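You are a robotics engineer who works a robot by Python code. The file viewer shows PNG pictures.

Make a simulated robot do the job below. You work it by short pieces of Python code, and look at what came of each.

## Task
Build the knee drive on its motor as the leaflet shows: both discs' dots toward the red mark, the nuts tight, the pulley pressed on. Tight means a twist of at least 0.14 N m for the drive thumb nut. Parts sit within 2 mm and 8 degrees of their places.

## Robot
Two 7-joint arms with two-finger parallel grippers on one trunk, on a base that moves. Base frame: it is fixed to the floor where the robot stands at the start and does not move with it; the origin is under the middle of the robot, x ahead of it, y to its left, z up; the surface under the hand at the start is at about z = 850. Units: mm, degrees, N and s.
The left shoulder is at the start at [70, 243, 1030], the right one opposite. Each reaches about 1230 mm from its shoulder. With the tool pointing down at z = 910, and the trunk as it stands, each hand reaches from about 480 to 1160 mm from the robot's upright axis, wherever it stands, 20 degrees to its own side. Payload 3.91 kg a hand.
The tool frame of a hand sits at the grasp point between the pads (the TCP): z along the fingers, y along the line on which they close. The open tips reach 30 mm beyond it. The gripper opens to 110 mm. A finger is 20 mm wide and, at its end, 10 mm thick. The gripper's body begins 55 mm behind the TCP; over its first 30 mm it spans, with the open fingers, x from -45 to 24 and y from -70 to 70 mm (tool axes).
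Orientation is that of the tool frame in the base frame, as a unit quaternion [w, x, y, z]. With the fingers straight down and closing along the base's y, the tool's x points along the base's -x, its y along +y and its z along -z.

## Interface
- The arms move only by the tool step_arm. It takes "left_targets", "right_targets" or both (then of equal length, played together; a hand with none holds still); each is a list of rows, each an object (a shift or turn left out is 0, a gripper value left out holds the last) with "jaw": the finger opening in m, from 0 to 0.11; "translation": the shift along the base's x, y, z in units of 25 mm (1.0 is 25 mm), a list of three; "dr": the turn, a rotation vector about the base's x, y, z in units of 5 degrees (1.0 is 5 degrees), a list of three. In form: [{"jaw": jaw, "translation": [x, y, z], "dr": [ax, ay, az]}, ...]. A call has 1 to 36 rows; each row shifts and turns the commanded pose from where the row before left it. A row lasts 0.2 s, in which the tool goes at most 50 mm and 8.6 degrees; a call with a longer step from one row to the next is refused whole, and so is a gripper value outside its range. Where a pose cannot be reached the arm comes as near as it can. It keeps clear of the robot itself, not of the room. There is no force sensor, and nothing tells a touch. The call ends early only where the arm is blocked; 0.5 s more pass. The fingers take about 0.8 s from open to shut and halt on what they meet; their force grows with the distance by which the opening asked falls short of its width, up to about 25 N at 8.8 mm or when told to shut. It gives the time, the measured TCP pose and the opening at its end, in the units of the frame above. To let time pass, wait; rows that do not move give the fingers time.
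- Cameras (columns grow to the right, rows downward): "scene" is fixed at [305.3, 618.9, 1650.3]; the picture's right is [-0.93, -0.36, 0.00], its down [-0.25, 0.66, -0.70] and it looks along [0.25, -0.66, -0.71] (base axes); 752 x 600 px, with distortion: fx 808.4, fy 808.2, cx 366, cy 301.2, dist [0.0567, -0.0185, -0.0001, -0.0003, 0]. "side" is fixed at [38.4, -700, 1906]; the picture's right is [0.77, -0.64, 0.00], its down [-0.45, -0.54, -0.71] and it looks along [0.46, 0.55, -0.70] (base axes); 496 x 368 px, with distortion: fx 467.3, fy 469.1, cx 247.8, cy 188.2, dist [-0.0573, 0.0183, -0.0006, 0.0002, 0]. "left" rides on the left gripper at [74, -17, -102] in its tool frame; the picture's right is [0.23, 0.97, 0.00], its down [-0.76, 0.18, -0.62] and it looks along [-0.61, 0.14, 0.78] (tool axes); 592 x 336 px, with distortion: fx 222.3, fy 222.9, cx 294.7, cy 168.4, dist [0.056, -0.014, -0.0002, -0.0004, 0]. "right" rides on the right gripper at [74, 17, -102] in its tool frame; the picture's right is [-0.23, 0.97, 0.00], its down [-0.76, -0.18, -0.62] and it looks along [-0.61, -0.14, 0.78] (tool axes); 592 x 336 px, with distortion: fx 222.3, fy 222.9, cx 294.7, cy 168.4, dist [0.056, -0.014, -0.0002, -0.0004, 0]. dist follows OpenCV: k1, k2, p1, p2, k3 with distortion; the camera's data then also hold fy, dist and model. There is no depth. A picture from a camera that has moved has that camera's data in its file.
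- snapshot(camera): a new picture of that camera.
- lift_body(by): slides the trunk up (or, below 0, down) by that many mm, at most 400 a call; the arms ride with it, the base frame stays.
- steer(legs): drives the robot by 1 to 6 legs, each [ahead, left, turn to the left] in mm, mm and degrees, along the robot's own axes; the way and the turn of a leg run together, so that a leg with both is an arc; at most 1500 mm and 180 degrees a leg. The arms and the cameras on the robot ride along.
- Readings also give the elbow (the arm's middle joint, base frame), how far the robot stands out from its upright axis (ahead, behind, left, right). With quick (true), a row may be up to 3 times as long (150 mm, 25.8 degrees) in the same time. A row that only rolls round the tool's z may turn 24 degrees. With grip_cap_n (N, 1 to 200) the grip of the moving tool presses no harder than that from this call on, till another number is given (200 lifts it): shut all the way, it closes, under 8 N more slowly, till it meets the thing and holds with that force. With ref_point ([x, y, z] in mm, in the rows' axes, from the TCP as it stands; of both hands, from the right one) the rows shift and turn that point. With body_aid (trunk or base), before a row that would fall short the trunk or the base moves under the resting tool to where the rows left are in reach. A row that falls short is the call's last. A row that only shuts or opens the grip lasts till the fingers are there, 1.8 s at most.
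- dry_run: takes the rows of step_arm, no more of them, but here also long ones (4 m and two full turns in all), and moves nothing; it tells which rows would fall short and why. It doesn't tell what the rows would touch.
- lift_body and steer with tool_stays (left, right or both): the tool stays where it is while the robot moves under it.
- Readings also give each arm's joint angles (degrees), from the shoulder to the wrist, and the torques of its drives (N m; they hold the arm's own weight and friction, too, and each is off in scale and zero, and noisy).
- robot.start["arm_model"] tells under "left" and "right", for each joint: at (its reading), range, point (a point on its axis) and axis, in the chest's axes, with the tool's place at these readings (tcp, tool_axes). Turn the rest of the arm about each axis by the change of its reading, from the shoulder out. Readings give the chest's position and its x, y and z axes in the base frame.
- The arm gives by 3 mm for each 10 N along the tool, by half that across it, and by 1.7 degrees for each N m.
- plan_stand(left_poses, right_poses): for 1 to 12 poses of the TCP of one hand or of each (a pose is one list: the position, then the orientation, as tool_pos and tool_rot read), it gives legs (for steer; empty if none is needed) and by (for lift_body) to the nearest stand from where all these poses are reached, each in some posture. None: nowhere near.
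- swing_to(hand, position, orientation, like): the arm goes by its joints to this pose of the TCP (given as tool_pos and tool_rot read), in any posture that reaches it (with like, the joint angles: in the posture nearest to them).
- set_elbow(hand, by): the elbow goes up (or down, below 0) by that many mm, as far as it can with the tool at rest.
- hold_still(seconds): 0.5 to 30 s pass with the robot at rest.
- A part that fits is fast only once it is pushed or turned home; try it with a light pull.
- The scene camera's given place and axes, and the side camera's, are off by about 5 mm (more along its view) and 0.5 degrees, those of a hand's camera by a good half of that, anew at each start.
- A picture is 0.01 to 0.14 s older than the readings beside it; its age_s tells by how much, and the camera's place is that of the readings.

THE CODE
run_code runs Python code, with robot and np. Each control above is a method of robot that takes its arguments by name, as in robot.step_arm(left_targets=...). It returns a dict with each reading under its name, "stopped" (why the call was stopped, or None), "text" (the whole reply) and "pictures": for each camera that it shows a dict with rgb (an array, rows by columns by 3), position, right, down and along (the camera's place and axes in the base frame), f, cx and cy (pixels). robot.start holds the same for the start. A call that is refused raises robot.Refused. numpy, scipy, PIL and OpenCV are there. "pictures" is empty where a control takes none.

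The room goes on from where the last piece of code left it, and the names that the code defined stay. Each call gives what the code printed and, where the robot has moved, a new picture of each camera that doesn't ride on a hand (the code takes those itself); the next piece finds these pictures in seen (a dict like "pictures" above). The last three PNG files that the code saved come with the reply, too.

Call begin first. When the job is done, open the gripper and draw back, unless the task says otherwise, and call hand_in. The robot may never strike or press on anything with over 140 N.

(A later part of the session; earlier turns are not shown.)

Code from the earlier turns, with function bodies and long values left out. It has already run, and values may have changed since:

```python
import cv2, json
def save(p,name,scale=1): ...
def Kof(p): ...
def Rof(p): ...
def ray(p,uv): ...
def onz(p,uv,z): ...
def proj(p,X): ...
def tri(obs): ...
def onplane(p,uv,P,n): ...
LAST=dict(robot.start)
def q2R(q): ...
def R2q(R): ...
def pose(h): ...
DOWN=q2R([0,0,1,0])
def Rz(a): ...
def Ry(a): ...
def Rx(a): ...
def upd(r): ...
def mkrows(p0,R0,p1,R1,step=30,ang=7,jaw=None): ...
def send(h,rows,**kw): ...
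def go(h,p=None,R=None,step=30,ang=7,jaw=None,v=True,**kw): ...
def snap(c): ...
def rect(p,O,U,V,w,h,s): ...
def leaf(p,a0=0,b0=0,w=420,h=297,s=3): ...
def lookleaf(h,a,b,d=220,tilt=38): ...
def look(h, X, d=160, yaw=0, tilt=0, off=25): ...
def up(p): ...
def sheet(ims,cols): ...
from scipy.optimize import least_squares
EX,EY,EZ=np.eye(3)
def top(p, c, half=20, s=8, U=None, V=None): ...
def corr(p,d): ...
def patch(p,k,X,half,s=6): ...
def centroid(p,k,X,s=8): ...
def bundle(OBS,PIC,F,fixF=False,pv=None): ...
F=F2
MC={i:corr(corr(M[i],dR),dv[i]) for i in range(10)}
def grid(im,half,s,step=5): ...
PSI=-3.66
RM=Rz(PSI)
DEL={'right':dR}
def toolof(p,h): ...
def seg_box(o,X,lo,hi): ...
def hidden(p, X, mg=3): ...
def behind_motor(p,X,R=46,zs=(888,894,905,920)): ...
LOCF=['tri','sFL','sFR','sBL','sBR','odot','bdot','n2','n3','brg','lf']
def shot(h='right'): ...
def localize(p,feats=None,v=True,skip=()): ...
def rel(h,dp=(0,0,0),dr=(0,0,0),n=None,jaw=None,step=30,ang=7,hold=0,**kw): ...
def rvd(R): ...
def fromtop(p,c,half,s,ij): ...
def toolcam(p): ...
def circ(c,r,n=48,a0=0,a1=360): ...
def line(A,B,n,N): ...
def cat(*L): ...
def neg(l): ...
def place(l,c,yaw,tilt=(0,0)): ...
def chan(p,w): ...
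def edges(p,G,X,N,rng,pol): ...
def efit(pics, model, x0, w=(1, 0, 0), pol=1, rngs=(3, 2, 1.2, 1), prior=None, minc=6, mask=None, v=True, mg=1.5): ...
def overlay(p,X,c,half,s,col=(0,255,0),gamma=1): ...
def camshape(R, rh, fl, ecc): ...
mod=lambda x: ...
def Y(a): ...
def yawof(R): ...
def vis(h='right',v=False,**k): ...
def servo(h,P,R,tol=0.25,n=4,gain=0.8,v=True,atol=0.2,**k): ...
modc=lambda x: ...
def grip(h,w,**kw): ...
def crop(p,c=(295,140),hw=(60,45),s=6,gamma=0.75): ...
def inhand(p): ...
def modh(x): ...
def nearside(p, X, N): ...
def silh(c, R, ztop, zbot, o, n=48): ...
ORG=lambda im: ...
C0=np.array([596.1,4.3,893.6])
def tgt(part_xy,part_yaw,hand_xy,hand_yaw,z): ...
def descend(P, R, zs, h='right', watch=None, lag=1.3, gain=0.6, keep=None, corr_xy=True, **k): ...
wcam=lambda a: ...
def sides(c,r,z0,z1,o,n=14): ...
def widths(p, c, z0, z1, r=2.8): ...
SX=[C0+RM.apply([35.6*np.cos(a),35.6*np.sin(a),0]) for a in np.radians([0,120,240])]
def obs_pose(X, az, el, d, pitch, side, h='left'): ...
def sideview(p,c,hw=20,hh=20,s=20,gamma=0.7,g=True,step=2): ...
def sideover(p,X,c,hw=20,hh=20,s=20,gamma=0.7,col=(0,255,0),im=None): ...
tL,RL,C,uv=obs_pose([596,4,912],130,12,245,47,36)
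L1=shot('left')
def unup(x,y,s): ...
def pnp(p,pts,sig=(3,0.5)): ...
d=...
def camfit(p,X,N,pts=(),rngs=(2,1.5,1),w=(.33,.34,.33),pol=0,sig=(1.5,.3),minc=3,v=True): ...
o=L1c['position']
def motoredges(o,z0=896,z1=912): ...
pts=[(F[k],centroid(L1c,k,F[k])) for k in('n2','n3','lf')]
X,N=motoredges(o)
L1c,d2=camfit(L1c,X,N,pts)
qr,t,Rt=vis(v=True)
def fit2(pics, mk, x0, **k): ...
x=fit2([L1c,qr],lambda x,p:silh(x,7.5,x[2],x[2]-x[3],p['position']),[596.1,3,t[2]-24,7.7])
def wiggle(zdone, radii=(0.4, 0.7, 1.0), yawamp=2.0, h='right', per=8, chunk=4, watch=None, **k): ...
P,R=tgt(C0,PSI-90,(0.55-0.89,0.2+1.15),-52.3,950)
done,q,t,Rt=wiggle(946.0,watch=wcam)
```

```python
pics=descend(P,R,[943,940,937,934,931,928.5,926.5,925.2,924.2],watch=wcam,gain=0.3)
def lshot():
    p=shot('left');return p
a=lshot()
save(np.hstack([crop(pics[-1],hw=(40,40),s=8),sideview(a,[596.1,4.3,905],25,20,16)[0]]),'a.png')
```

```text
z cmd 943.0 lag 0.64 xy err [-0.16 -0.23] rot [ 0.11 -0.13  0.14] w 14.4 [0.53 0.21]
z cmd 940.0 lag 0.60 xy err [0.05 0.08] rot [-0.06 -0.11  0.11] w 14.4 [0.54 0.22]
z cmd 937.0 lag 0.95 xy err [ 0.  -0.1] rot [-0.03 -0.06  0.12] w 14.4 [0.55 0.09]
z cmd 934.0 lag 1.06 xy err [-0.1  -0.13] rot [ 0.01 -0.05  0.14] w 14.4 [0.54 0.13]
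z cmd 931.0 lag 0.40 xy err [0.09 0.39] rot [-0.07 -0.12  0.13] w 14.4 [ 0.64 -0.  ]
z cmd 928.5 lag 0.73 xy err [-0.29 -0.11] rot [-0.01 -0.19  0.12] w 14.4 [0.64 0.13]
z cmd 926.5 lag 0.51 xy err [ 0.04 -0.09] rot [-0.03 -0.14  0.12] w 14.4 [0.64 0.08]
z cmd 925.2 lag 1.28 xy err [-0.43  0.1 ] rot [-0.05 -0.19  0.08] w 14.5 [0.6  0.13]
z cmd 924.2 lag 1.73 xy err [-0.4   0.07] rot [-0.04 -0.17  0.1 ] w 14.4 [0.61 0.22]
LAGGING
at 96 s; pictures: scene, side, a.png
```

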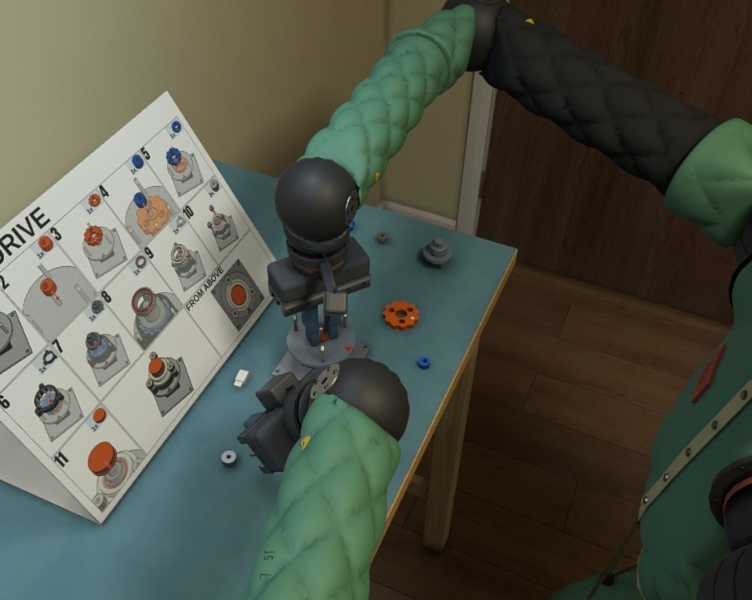

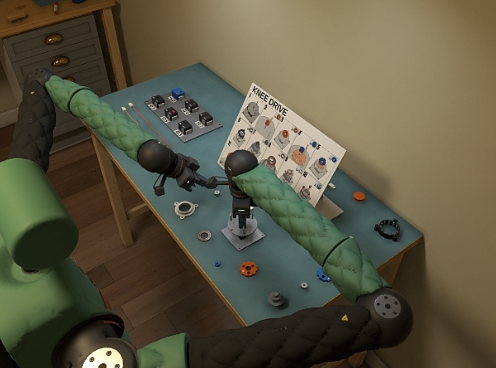

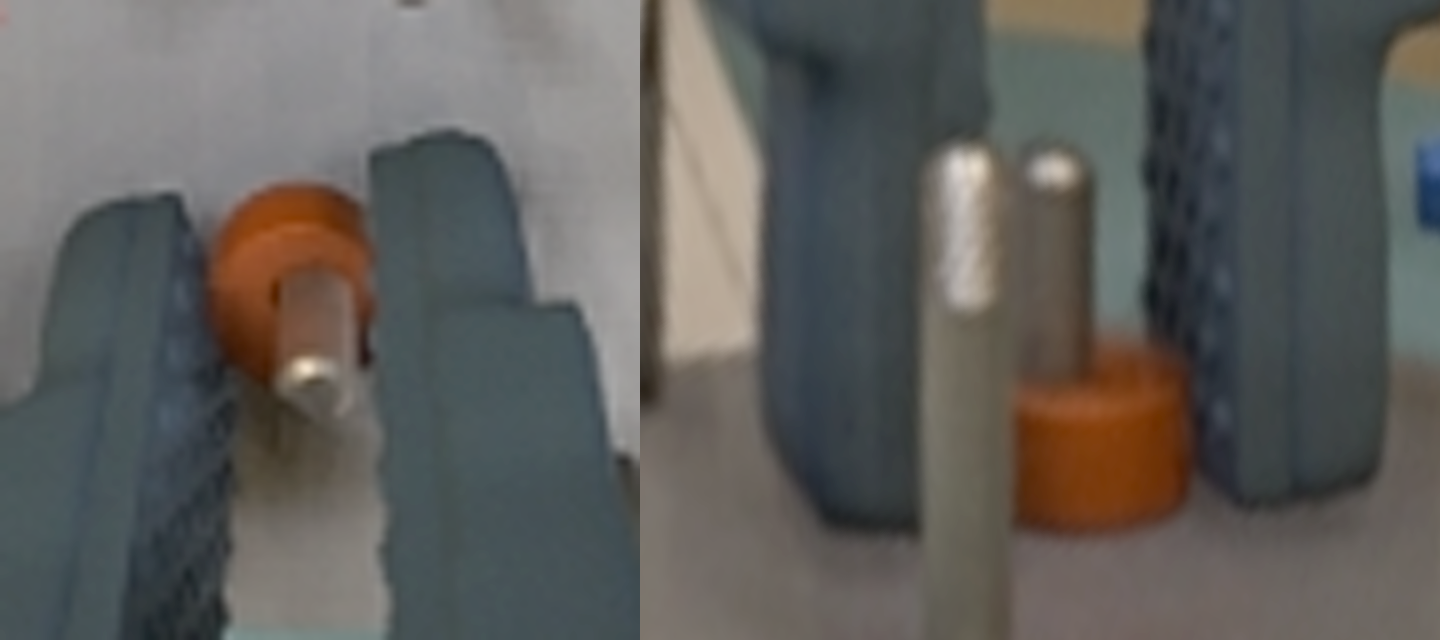

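```python
rel('right',(0,0,-1.5));q,t,Rt=vis();print(t)
rel('right',(0,0,2.5))
grip('right',22)
rel('right',(0,0,45),step=12)
q,t,Rt=vis(v=True)
a=lshot();o=a['position']
def lloc(a,pts=('n2','n3','lf'),extra=None,z0=896,z1=912):
    o=a['position'];X,N=motoredges(o,z0,z1)
    for it in range(2):
        a,_=camfit(a,X,N,[(F[k],centroid(a,k,F[k])) for k in pts],v=bool(it),rngs=(2.5,1.5,1) if it==0 else(1,))
    return a
a=lloc(a)
x=fit2([a,q],lambda x,p:silh(x,7.5,x[2],x[2]-7.5,p['position']),[596,2.9,901.3])
print(RM.inv().apply(x[:3]-C0))
save(np.hstack([top(q,[C0[0],C0[1],901.3],20,16),sideview(a,[596.1,4.3,905],25,20,16)[0]]),'a.png')
```

```text
[595.16   3.03 925.89]
width 22.4
loc d [-0.82 -0.81  0.35 -0.   -0.03  0.07] {'tri': 0.08, 'sFL': 0.17, 'sFR': 0.07, 'sBL': 0.04, 'odot': 0.09, 'n2': 0.09}
camfit [-0.01 -0.02 -0.01 -0.01  0.   -0.  ] n 60 mad 0.1065021442251139 pts [-0.08  0.02 -0.02 -0.    0.17  0.01]
fit2 [596.06   2.33 901.65] [28, 48] mad 0.133
[ 0.08 -1.96  8.05]
at 98 s; pictures: scene, side, a.png
```

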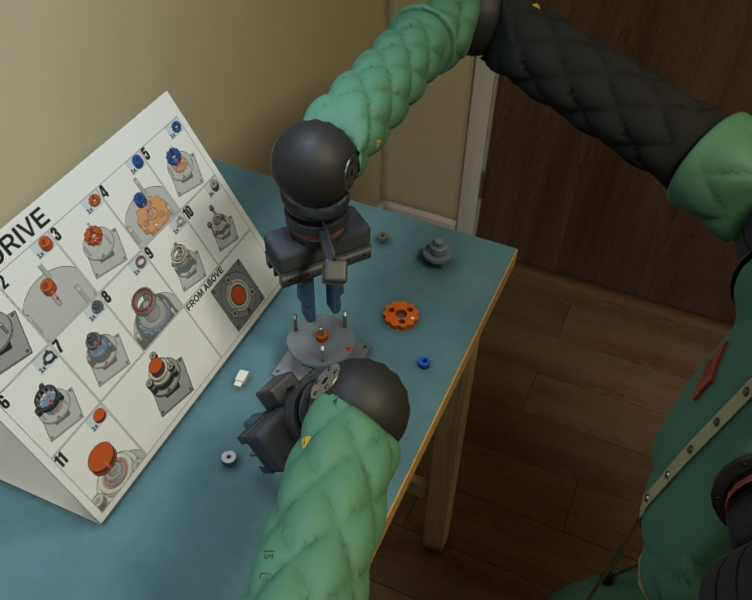

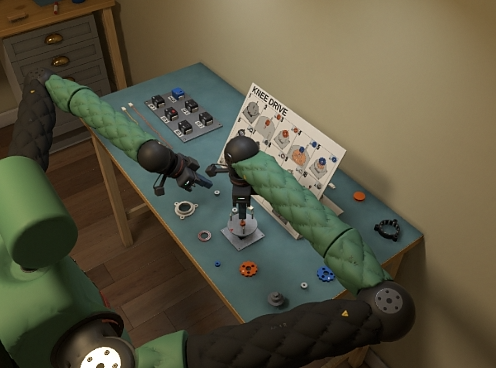

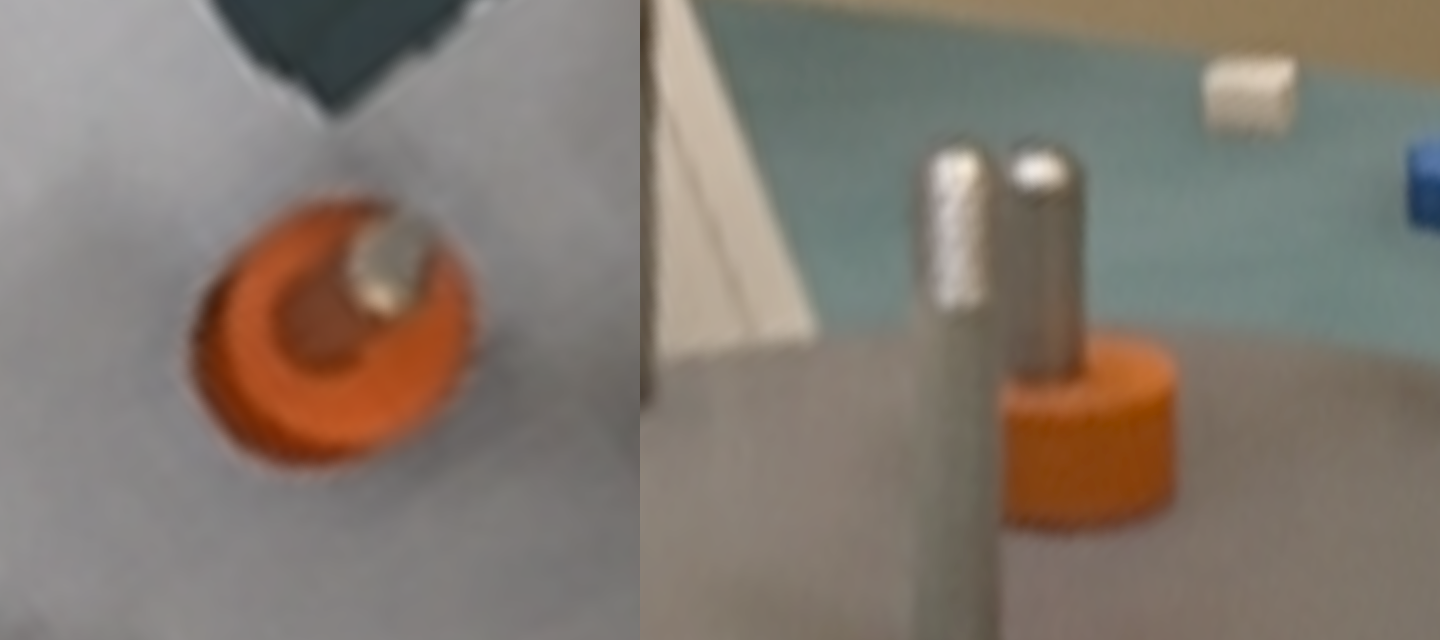

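```python
rel('right',(0,0,20))
go('right',[545,-105,950],Y(0),jaw=80)
qo=localize(shot())
for i in MC: MC[i]['hand']='right';MC[i]['w']=110
save(np.hstack([grid(top(qo,[527,-107,858],32,12),32,12,5),grid(top(MC[1],[527,-107,858],32,12),32,12,5)]),'a.png');save(qo,'b.png',2)
```

```text
right at [ 545.3 -105.2  947.6] err [ 0.3 -0.2 -2.4] rot err [ 0.23 -0.11 -0.11] w 80.3
loc d [ 0.7   1.13 -0.17 -0.13  0.1   0.05] {'tri': 0.06, 'sFL': 0.19, 'sFR': 0.09, 'odot': 0.04, 'n2': 1.03}
at 100 s; pictures: scene, side, a.png, b.png
```

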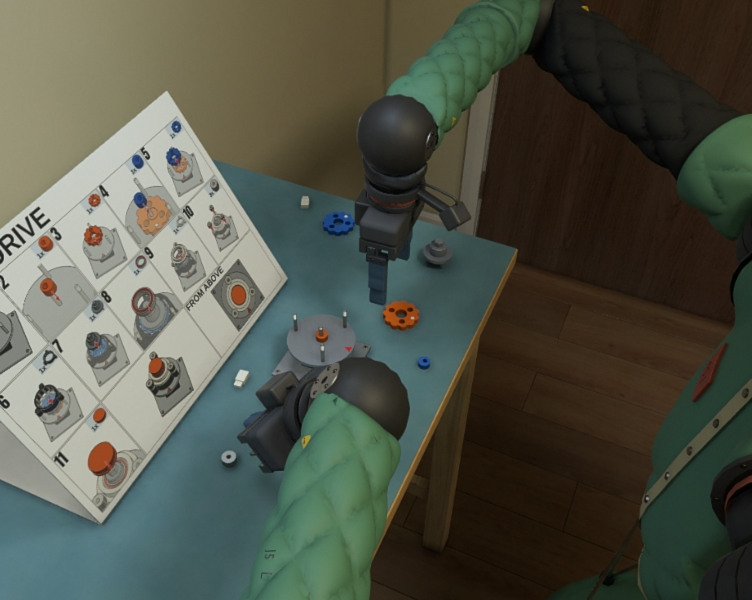

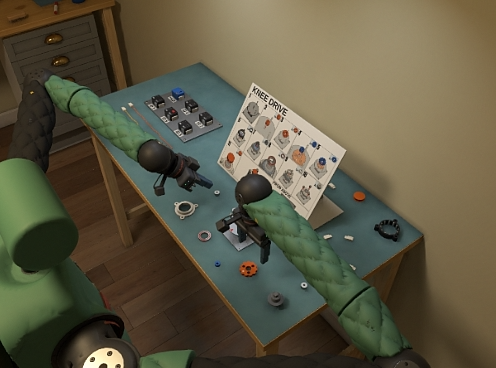

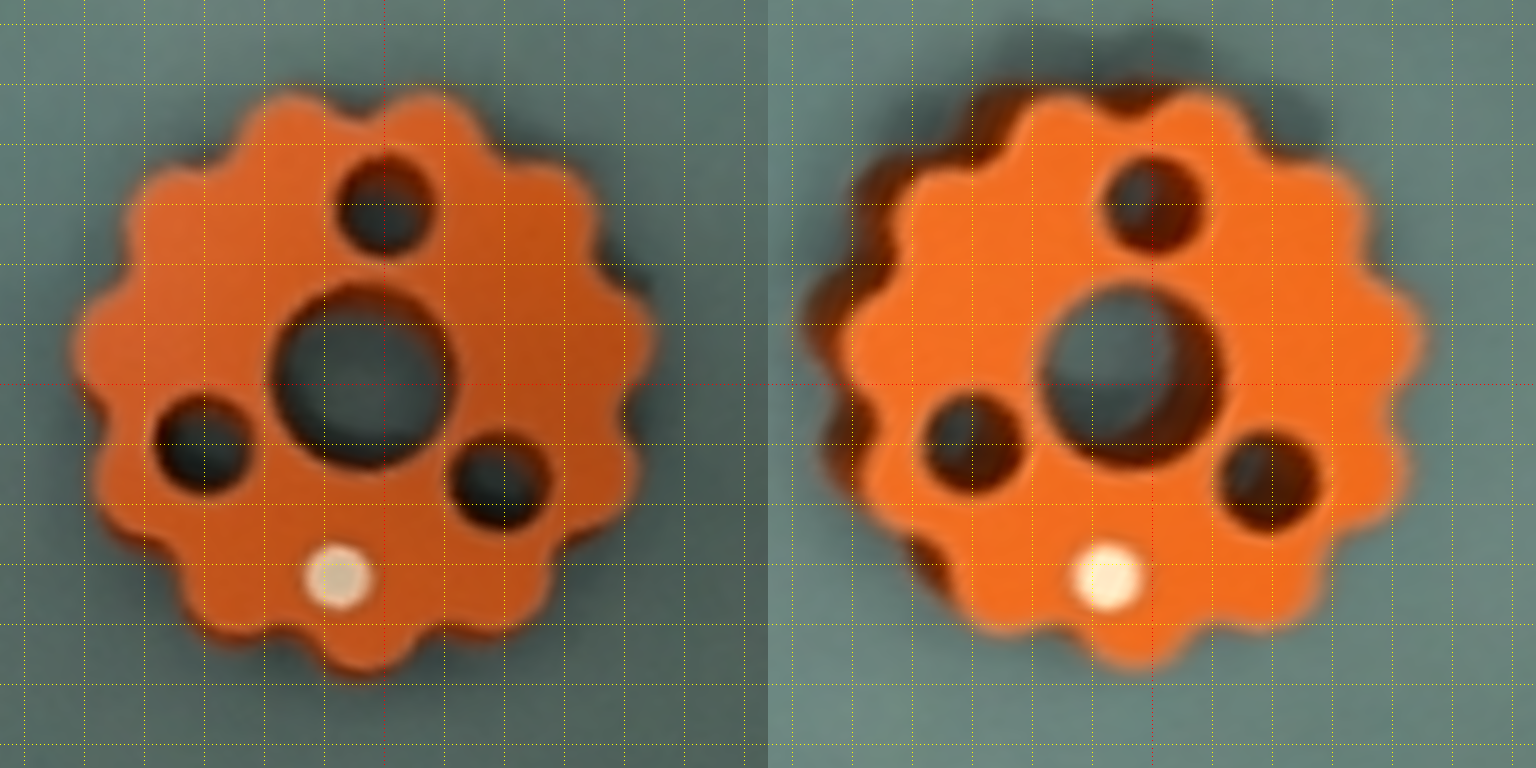

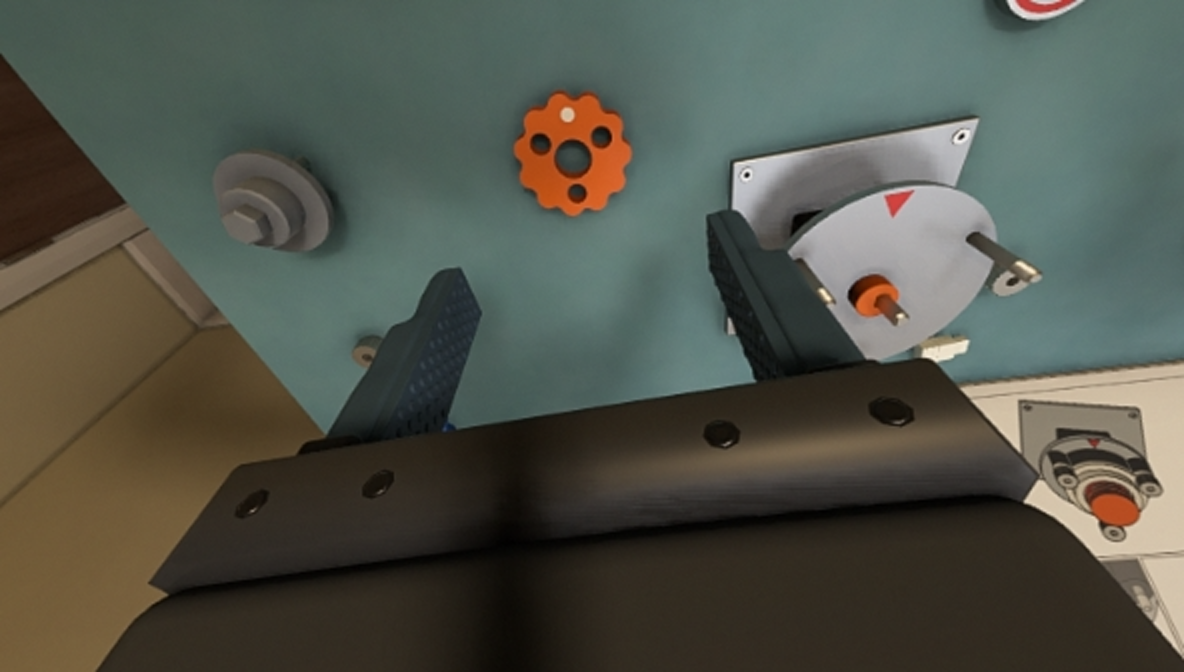

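```python
def discholes(rc=7.8,rh=4.2,rp=14.2):
    return cat(neg(circ([0,0,0],rc,40)),*[neg(circ([rp*np.cos(a),rp*np.sin(a),0],rh,20)) for a in np.radians([0,120,240])])
def discrim(Rp=25.5,ec=1.5,rr=2.5,ph=-90,n=132):
    t=np.arange(n)/n*2*np.pi
    z=Rp*np.exp(1j*t)-ec*np.exp(12j*t);dz=1j*Rp*np.exp(1j*t)-12j*ec*np.exp(12j*t);nn=-1j*dz/abs(dz)
    z=(z-rr*nn)*np.exp(1j*np.radians(ph));nn=nn*np.exp(1j*np.radians(ph))
    return np.c_[z.real,z.imag,0*t],np.c_[nn.real,nn.imag,0*t]
mod=lambda x:place(cat(discholes(*x[4:7]),discrim(*x[7:11])),x[:3],x[3])
x=efit([qo,MC[1],MC[0],MC[4],MC[9]],mod,[527.6,-105.3,858,-7.2,7.8,4.2,14.2,25.5,1.5,2.5,-90])
OD=x[:4].copy();DS=x[4:].copy()
print('dot dir',np.degrees(np.arctan2(*(OD[:3]-F['odot'])[1::-1])),np.linalg.norm((OD[:3]-F['odot'])[:2]))
save(overlay(qo,mod(x)[0],x[:3],30,16),'a.png')
```

```text
fit [ 527.55 -105.31  858.09   -7.26    7.76    4.19   14.34   25.83    1.41    2.88  -90.03] n 1132 mad 0.099
dot dir -7.4261584366154985 16.802975118582435
at 100 s; pictures: a.png
```

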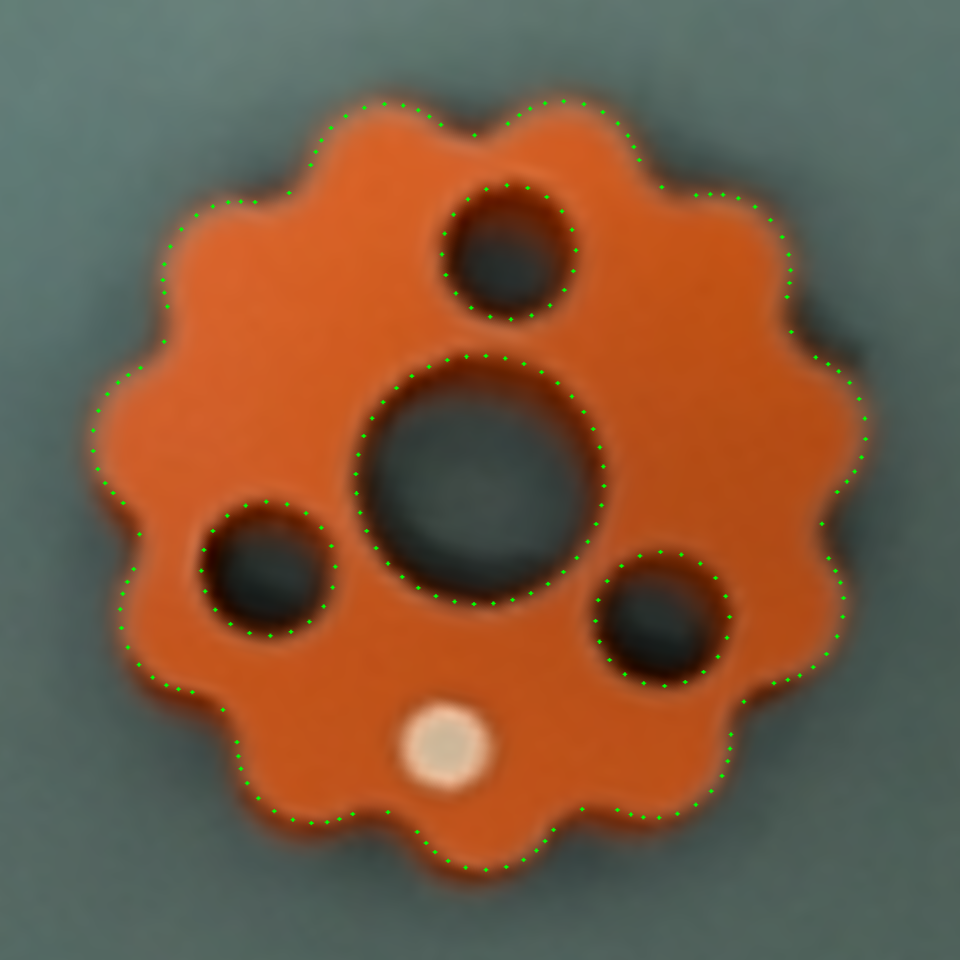

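```python
DISC=cat(discholes(*DS[:3]),discrim(*DS[3:6],-90))
def farmask(p,X,N):
    # keep edges whose outward normal points away from the camera (no side wall seen behind them)
    return ((X-p['position'])[:,:2]*N[:,:2]).sum(1)<0
P,R=tgt(OD,OD[3],(0,-0.45),0,905)
go('right',P,R,jaw=60,step=15)
servo('right',P,R,n=2)
pics=descend(P,R,[893,885,881.3],lag=2)
q=pics[-1];t,Rt=toolof(q,'right')
x=efit([inhand(q)],lambda x:place(DISC,x[:3],x[3]),[0,-.45,858.1-t[2],0],w=ORG,mask=farmask,minc=4)
grip('right',0,grip_cap_n=20)
q2,t2,_=vis(v=True)
rel('right',(0,0,30),step=10)
LOCF.remove('odot')
q3,t3,_=vis(v=True)
for a in(q2,q3): x=efit([inhand(a)],lambda x:place(DISC,x[:3],x[3]),x,w=ORG,mask=farmask,minc=4)
save(overlay(inhand(q3),place(DISC,x[:3],x[3])[0],x[:3],34,14,gamma=.8),'a.png')
```

```text
right at [ 527.  -104.2  908.1] err [-0.61  0.67  3.1 ] rot err [0.01 0.11 0.27] w 60.1
servo 2 left over [-0.69 -0.37  0.07] [ 0.05 -0.21  0.2 ]
z cmd 893.0 lag -0.02 xy err [ 0.39 -0.62] rot [ 0.05 -0.2  -0.19] w 60.1 
z cmd 885.0 lag -0.88 xy err [-0.21 -0.36] rot [-0.02 -0.39 -0.2 ] w 60.1 
z cmd 881.3 lag -0.49 xy err [ 0.4  -0.26] rot [ 0.04 -0.27 -0.16] w 60.4 
fit [ -0.01  -0.31 -23.55   0.24] n 123 mad 0.077
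width 47.4
loc d [ 0.75  1.09 -0.75 -0.14 -0.02  0.07] {'sFL': 0.04, 'sFR': 0.64, 'odot': 0.06}
loc d [ 0.67  0.63  0.53 -0.11  0.06  0.03] {'tri': 0.03, 'sFL': 0.01, 'sFR': 0.06}
fit [  0.2   -0.22 -23.47   0.19] n 105 mad 0.097
fit [  0.2   -0.23 -23.55   0.25] n 105 mad 0.1
at 107 s; pictures: scene, side, a.png
```

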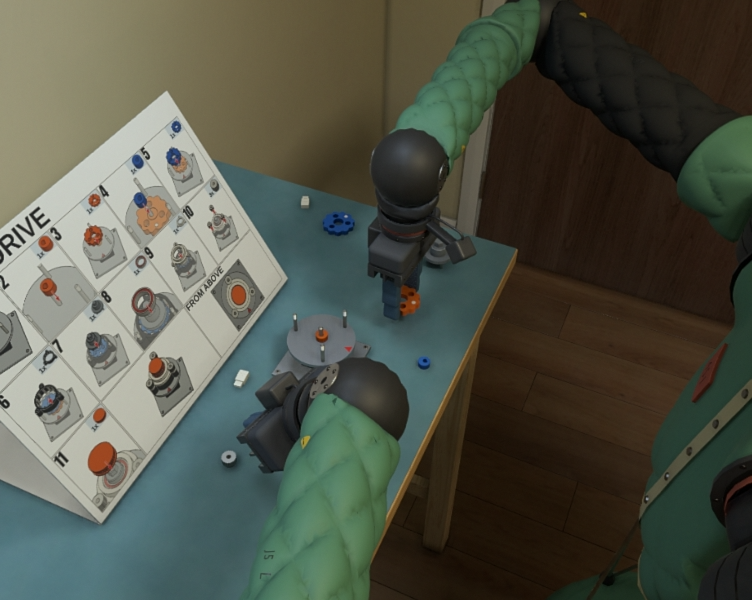

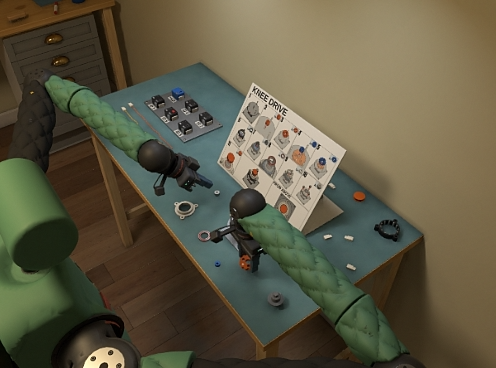

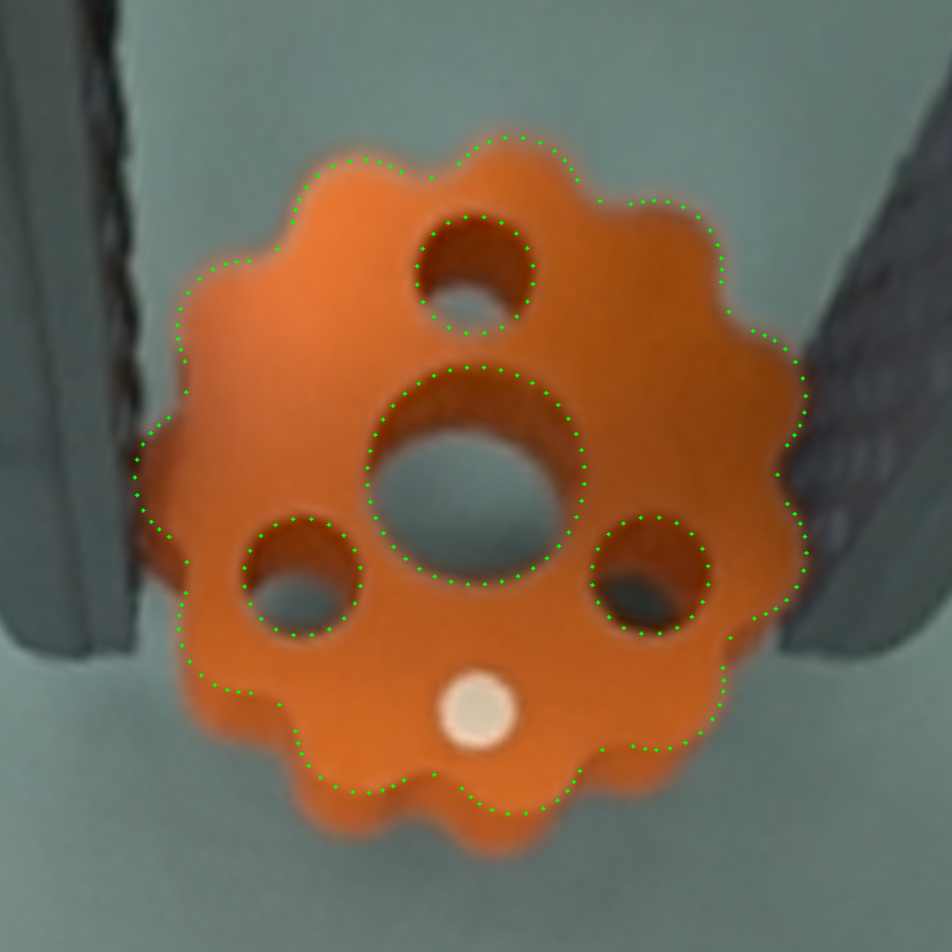

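```python
HD=x.copy()
rel('right',(0,0,65))
go('right',[625,2.5,975],Y(PSI))
qa,t,Rt=vis(v=True)
a=lloc(lshot())
cc=fit2([a,qa],lambda x,p:silh(x,7.5,x[2],x[2]-7.5,p['position']),[596,2.5,901.6])
def camtop(p,x0,z,w=(1,0,0)): return efit([p],lambda x:circ([x[0],x[1],z],x[2],48),[x0[0],x0[1],7.5],w=w,rngs=(1.5,1,1),mask=lambda p,X,N:(abs(N[:,1])<.35)&(N[:,0]>0))
camtop(qa,cc,901.6)
go('right',[596,2.5,958],Y(PSI))
qb,t,Rt=vis(v=True);b=lloc(lshot())
def discsil(x,p,th=8):
    X,N=place(discrim(*DS[3:6],-90),x[:3],x[3],x[4:6] if len(x)>4 else (0,0));near=farmask(p,X,N);X[near,2]-=th;
    rad=X-x[:3];keep=((rad[:,:2]*N[:,:2]).sum(1)/np.linalg.norm(rad[:,:2],axis=1)>.85)&(np.linalg.norm(rad[:,:2],axis=1)>23.8)
    return X,N,keep
Xd=t+(Rt*DOWN.inv()).apply(HD[:3]);print(Xd)
X,N,k=discsil(np.r_[Xd,yawof(Rt)+HD[3]],b)
save(sideover(b,X,[596.1,4.3,920],45,25,16),'a.png');save(top(qa,[596.1,4.3,901.6],15,25),'b.png')
```

```text
right at [626.1   1.8 972.9] err [ 1.1 -0.7 -2.1] rot err [-0.12 -0.23 -0.01] w 47.4
loc d [ 0.71 -0.77 -0.65  0.05 -0.15  0.04] {'sFR': 0.03, 'bdot': 0.04, 'n2': 0.06, 'n3': 0.01}
camfit [-0.04 -0.04 -0.03 -0.01  0.01  0.  ] n 59 mad 0.1985323380164804 pts [-0.1   0.02  0.03 -0.02 -0.   -0.02]
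fit2 [596.07   2.31 901.7 ] [28, 48] mad 0.109
fit [595.23   2.55   7.13] n 42 mad 0.249
right at [594.5   3.  959.6] err [-1.5  0.5  1.6] rot err [0.13 0.45 0.11] w 47.4
loc d [-0.4  -0.61 -1.56  0.01  0.01  0.04] {'tri': 0.09, 'sFL': 0.07, 'sFR': 0.06, 'bdot': 0.03, 'n2': 0.03, 'n3': 0.06}
camfit [-0.1   0.11 -0.06  0.02  0.03 -0.01] n 56 mad 0.15462421583831865 pts [-0.1  -0.   -0.01 -0.01  0.08 -0.03]
[593.81   2.19 936.06]
at 111 s; pictures: scene, side, a.png, b.png
```

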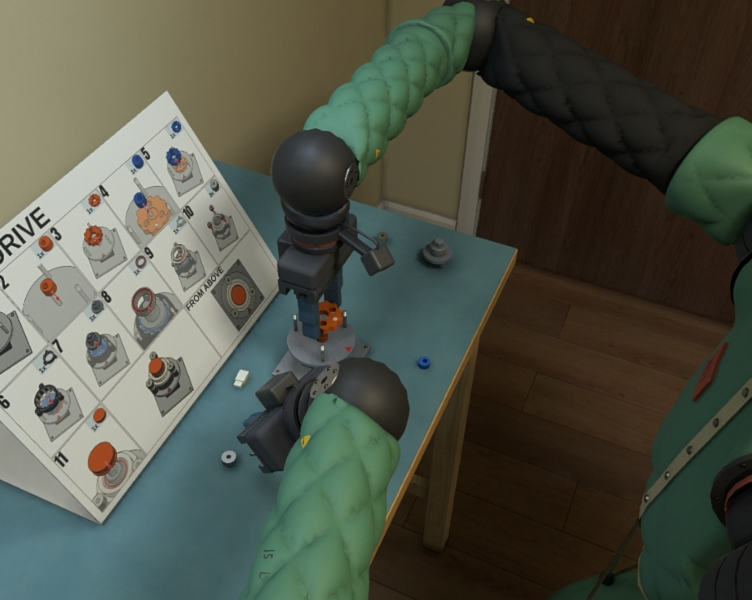

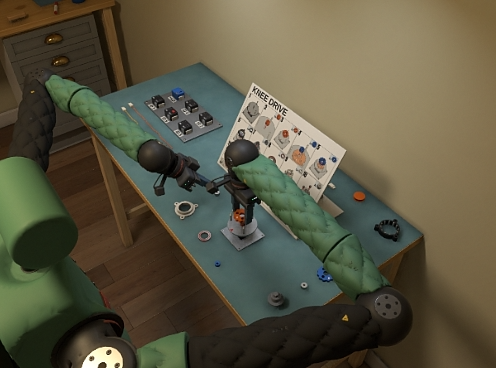

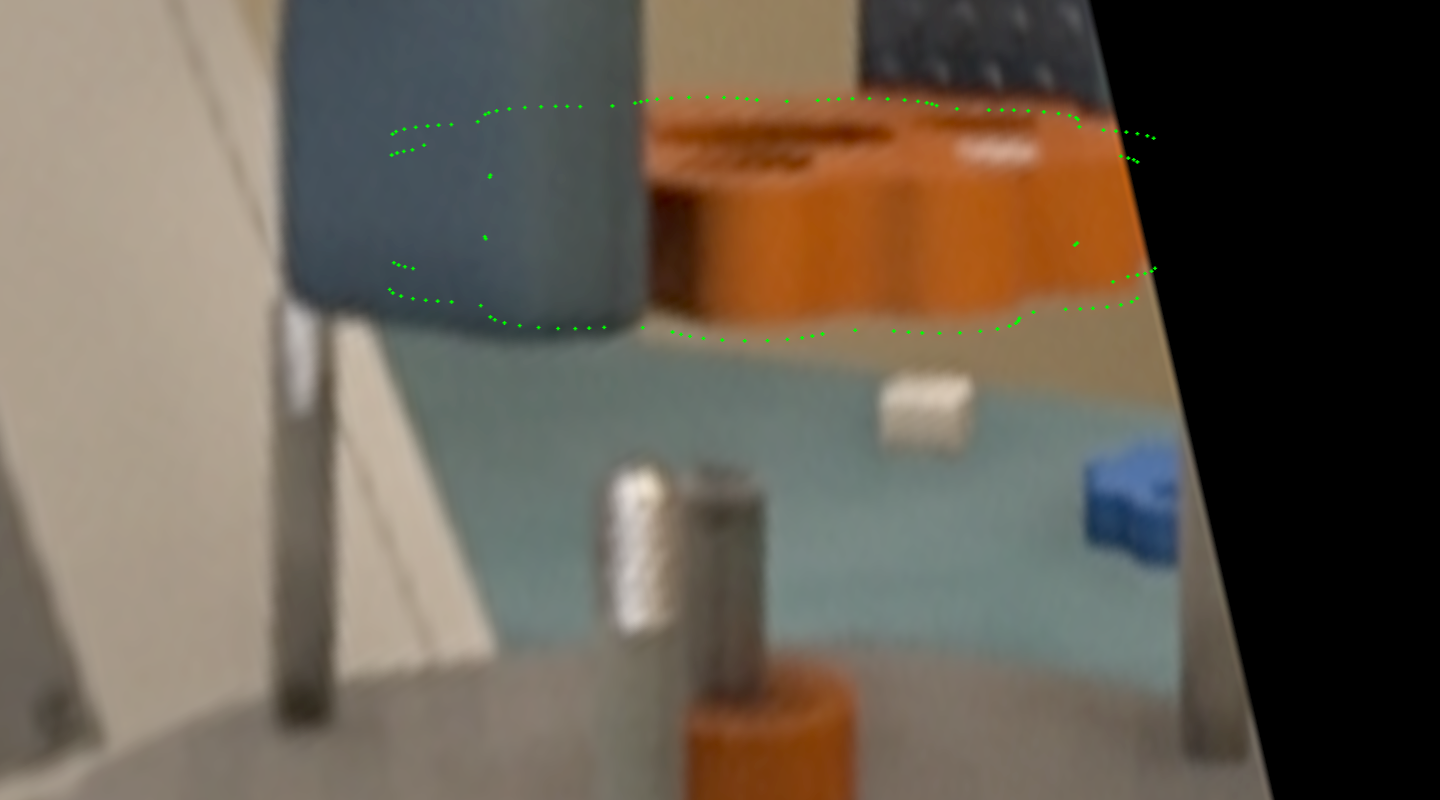

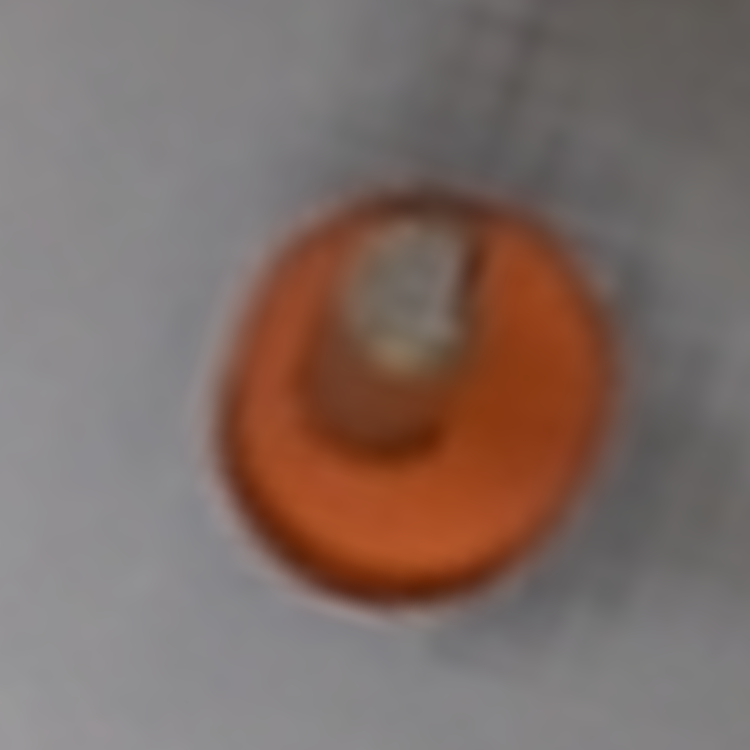

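```python
def hidden_by(p,X,t,Rt,w,mg=1):
    X=np.atleast_2d(X);Xt=Rt.inv().apply(X-t);o=Rt.inv().apply(p['position']-t);w=w/2
    m=seg_box(o,Xt,[-45,-75,-200],[24+mg,75,-55+mg])
    m|=seg_box(o,Xt,[-10-mg,w+.8,-60],[10+mg,w+11+mg,30+mg])|seg_box(o,Xt,[-10-mg,-w-11-mg,-60],[10+mg,-w-.8,30+mg])
    return m
def joint(views,x0,prior,rngs=(2,1.5,1,1),v=True):
    # views: (picture, model(x,p)->X,N,keep, channel, polarity, min contrast)
    x=np.array(x0,float);x00=x.copy();Gs=[chan(p,w) for p,mk,w,pol,mc in views]
    for rng in rngs:
        D=[]
        for (p,mk,w,pol,mc),G in zip(views,Gs):
            X,N,k=mk(x,p);m,n2,sc=edges(p,G,X,N,rng,pol);ok=(sc>mc)&k&~hidden(p,X,.8);D.append((m,n2,ok))
        def res(x):
            r=np.concatenate([((proj(vw[0],vw[1](x,vw[0])[0])-m)*n2).sum(1)[ok] for vw,(m,n2,ok) in zip(views,D)])
            return np.r_[r,(x-x00)/np.array(prior)*.3]
        s=least_squares(res,x,loss='cauchy',f_scale=max(.2,rng/5));x=s.x
    if v:print('joint',x,[int(d[2].sum()) for d in D],'mad',round(float(np.median(abs(s.fun))),3))
    return x
def discR(x,p):
    X,N=place(DISC,x[:3],x[3],x[4:6]);return X,N,~farmask(p,X,N)
def fitdisc(qb,b,HD,w=ORG):
    t,Rt=toolof(qb,'right');Xd=t+(Rt*DOWN.inv()).apply(HD[:3])
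    X0,N0=place(discrim(*DS[3:6],-90+(0 if w is ORG else 180)),Xd,yawof(Rt)+HD[3]);near=farmask(b,X0,N0)
    d=(X0-b['position'])[:,:2];d/=np.linalg.norm(d,axis=1)[:,None]
    keep=(abs((d*N0[:,:2]).sum(1))>.8)&(np.linalg.norm((X0-Xd)[:,:2],axis=1)>23.5)&~hidden_by(b,X0-np.outer(near,[0,0,8]),t,Rt,qb['w'],2)
    def discL(x,p):
        X,N=place(discrim(*DS[3:6],-90+(0 if w is ORG else 180)),x[:3],x[3],x[4:6]);X[near,2]-=x[6];return X,N,keep
    x=joint([(qb,discR,w,1,4),(b,discL,w,1,4)],np.r_[Xd,yawof(Rt)+HD[3],0,0,7.8],[9,9,9,9,.5,.5,1])
    Rh=(Rt*DOWN.inv()).inv();h=np.r_[Rh.apply(x[:3]-t),x[3]-yawof(Rt)];print('in hand',h,'hand tilt',rvd(Rt*Y(yawof(Rt)).inv()))
    return h,x
HD,x=fitdisc(qb,b,HD)
CC1=np.array([596.05,2.4])
P,R=tgt(CC1,PSI,HD[:2],HD[3],940);print(P)
rel('right',(0,0,-10));servo('right',P,R,n=2)
wd=lambda a:efit([inhand(a)],lambda x:place(DISC,[x[0],x[1],HD[2]],x[2]),HD[[0,1,3]],w=ORG,mask=farmask,minc=4,v=False,rngs=(1.5,1))
zc=901.6-HD[2]+7.8;print('contact at',zc)
pics=descend(P,R,[937,zc+2,zc+.7,zc-1.2],watch=wd)
save(sheet([crop(a,hw=(60,50),s=5) for a in pics[-2:]],2),'a.png')
```

```text
joint [593.44   2.29 936.55  -3.54  -0.06   0.72   7.89] [108, 16] mad 0.099
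in hand [ -0.18  -0.15 -23.07   0.1 ] hand tilt [ 0.16  0.53 -0.  ]
[596.24   2.53 940.  ]
servo 2 left over [ 0.52 -0.52 -0.01] [-0.07  0.29 -0.08]
contact at 932.4684924703334
z cmd 937.0 lag 0.01 xy err [ 0.28 -0.08] rot [ 0.06 -0.22  0.09] w 47.4 [-0.1  -0.15  0.21]
z cmd 934.5 lag 0.22 xy err [-0.36  0.34] rot [ 0.07 -0.26  0.09] w 47.4 [-0.14 -0.15  0.18]
z cmd 933.2 lag 1.00 xy err [0.06 0.19] rot [ 0.07 -0.28  0.1 ] w 47.4 [-0.15 -0.16  0.16]
z cmd 931.3 lag 1.07 xy err [-0.4  -0.91] rot [ 0.19 -0.27  0.07] w 47.4 [-0.02 -0.2   0.02]
at 115 s; pictures: scene, side, a.png
```

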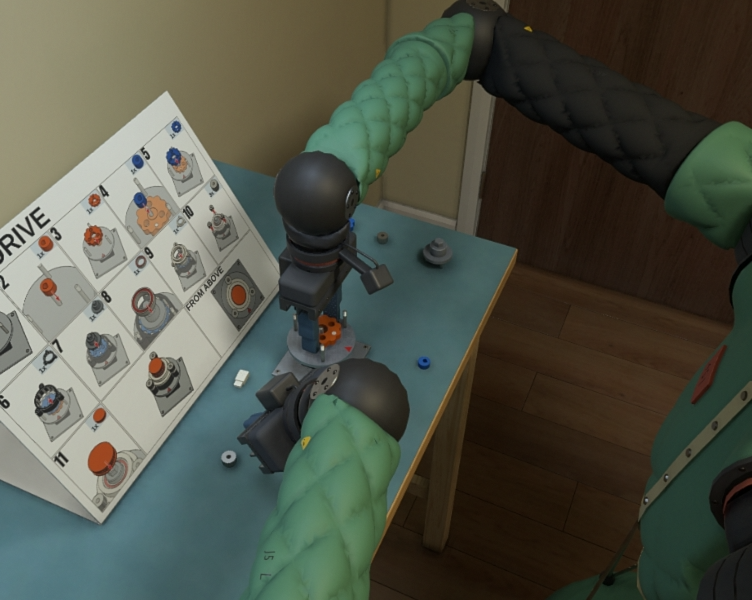

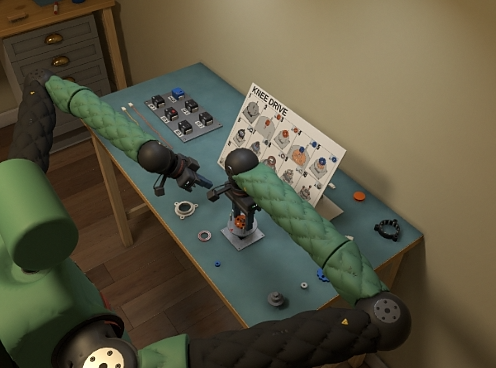

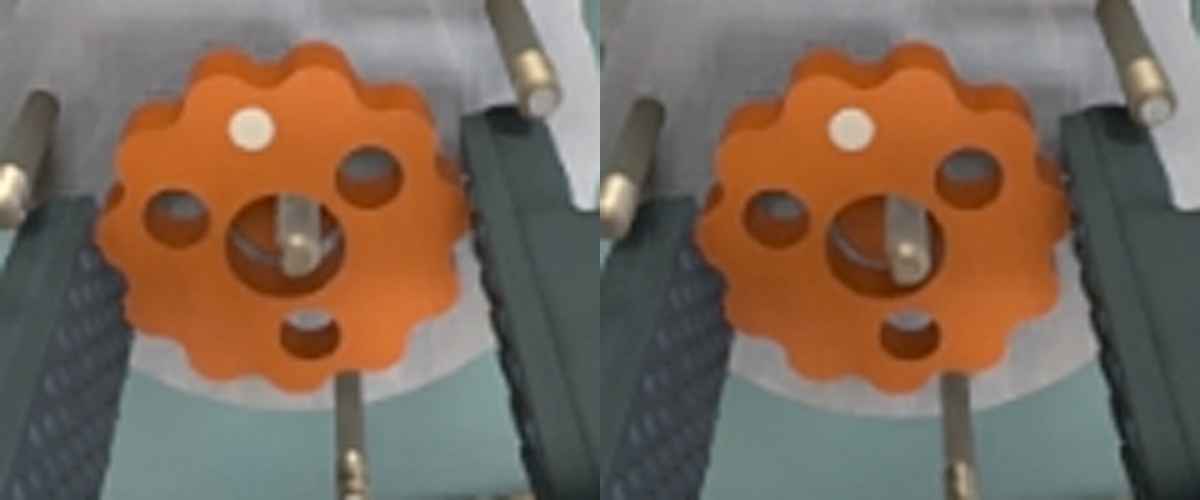

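```python
def seek(P,R,zdone,n=8,gain=0.7,watch=None,h='right',**k):
    q,t,Rt=vis(h,**k)
    for i in range(n):
        if t[2]<zdone:break
        d=np.clip((P-t)*gain,-.6,.6);d[2]=0
        rel(h,d);q,t,Rt=vis(h,**k);print('seek z %.2f'%t[2],'xy err',(t-P)[:2],watch(q) if watch else '')
    return t[2]<zdone,q,t,Rt
rel('right',(0,0,-0.8))
ok,q,t,Rt=seek(P,R,zc-0.9,watch=wd,n=5)
print(ok);save(crop(q,hw=(60,50),s=7),'a.png')
```

```text
seek z 932.30 xy err [-0.05 -0.5 ] [-0.02 -0.21  0.04]
seek z 932.32 xy err [ 0.03 -0.15] [-0.01 -0.2   0.11]
seek z 932.26 xy err [0.02 0.02] [-0.03 -0.19  0.08]
seek z 932.26 xy err [0.02 0.1 ] [-0.03 -0.19  0.05]
seek z 932.25 xy err [0.05 0.13] [-0.04 -0.18 -0.  ]
False
at 117 s; pictures: scene, side, a.png
```

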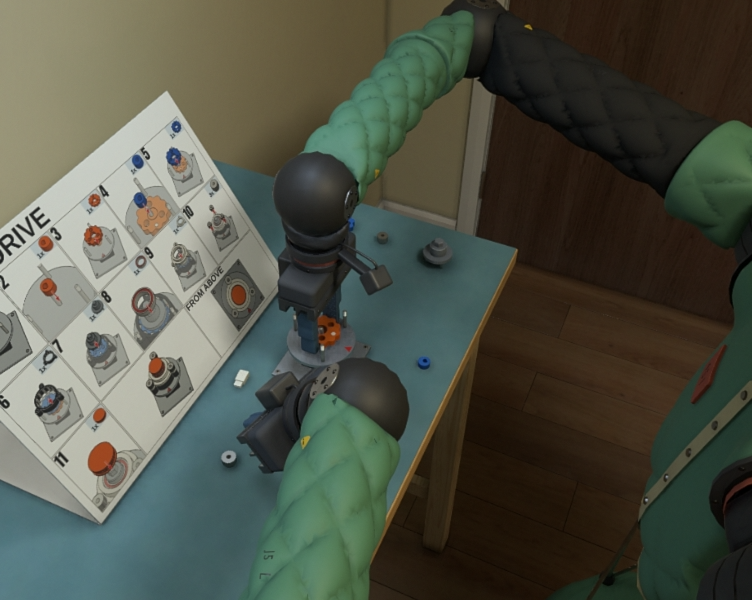

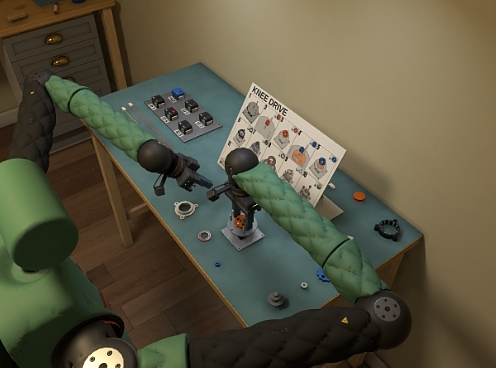

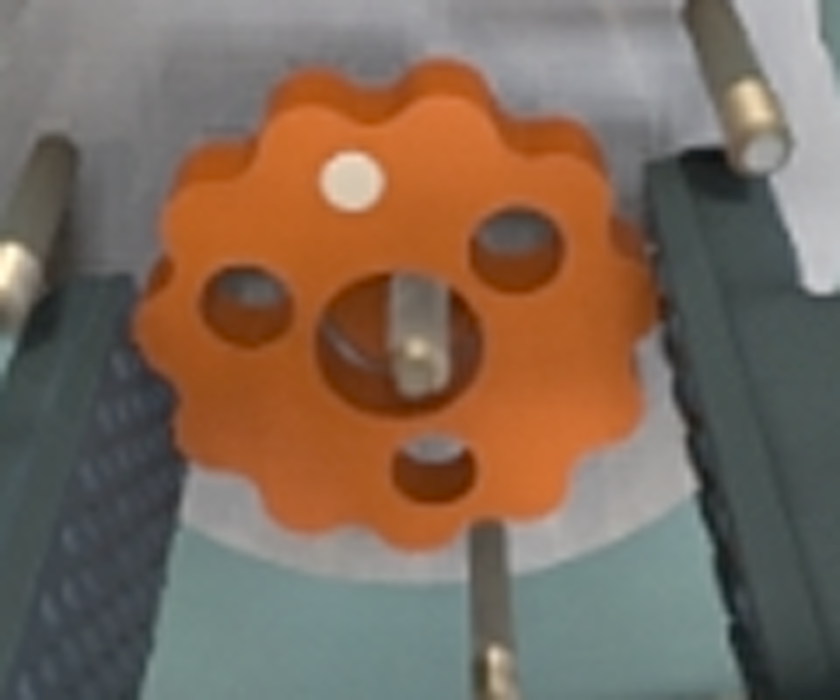

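```python
ims=[top(q,[596.1,2.4,901.6],12,20)]
for i in range(4):
    rel('right',(-0.2,0.25,0));q,t,Rt=vis();print(t,(t-P)[:2],wd(q));ims.append(top(q,[596.1,2.4,901.6],12,20))
    if t[2]<zc-0.9:break
save(sheet([(255*(i/255.)**.7).astype('u1') for i in ims],3),'a.png')
```

```text
[596.29   2.67 932.26] [0.06 0.14] [-0.02 -0.18  0.1 ]
[596.18   2.72 932.26] [-0.05  0.18] [-0.03 -0.19  0.06]
[595.88   2.85 932.29] [-0.35  0.32] [-0.03 -0.19  0.06]
[595.86   3.13 932.08] [-0.38  0.59] [-0.03 -0.21  0.06]
at 118 s; pictures: scene, side, a.png
```

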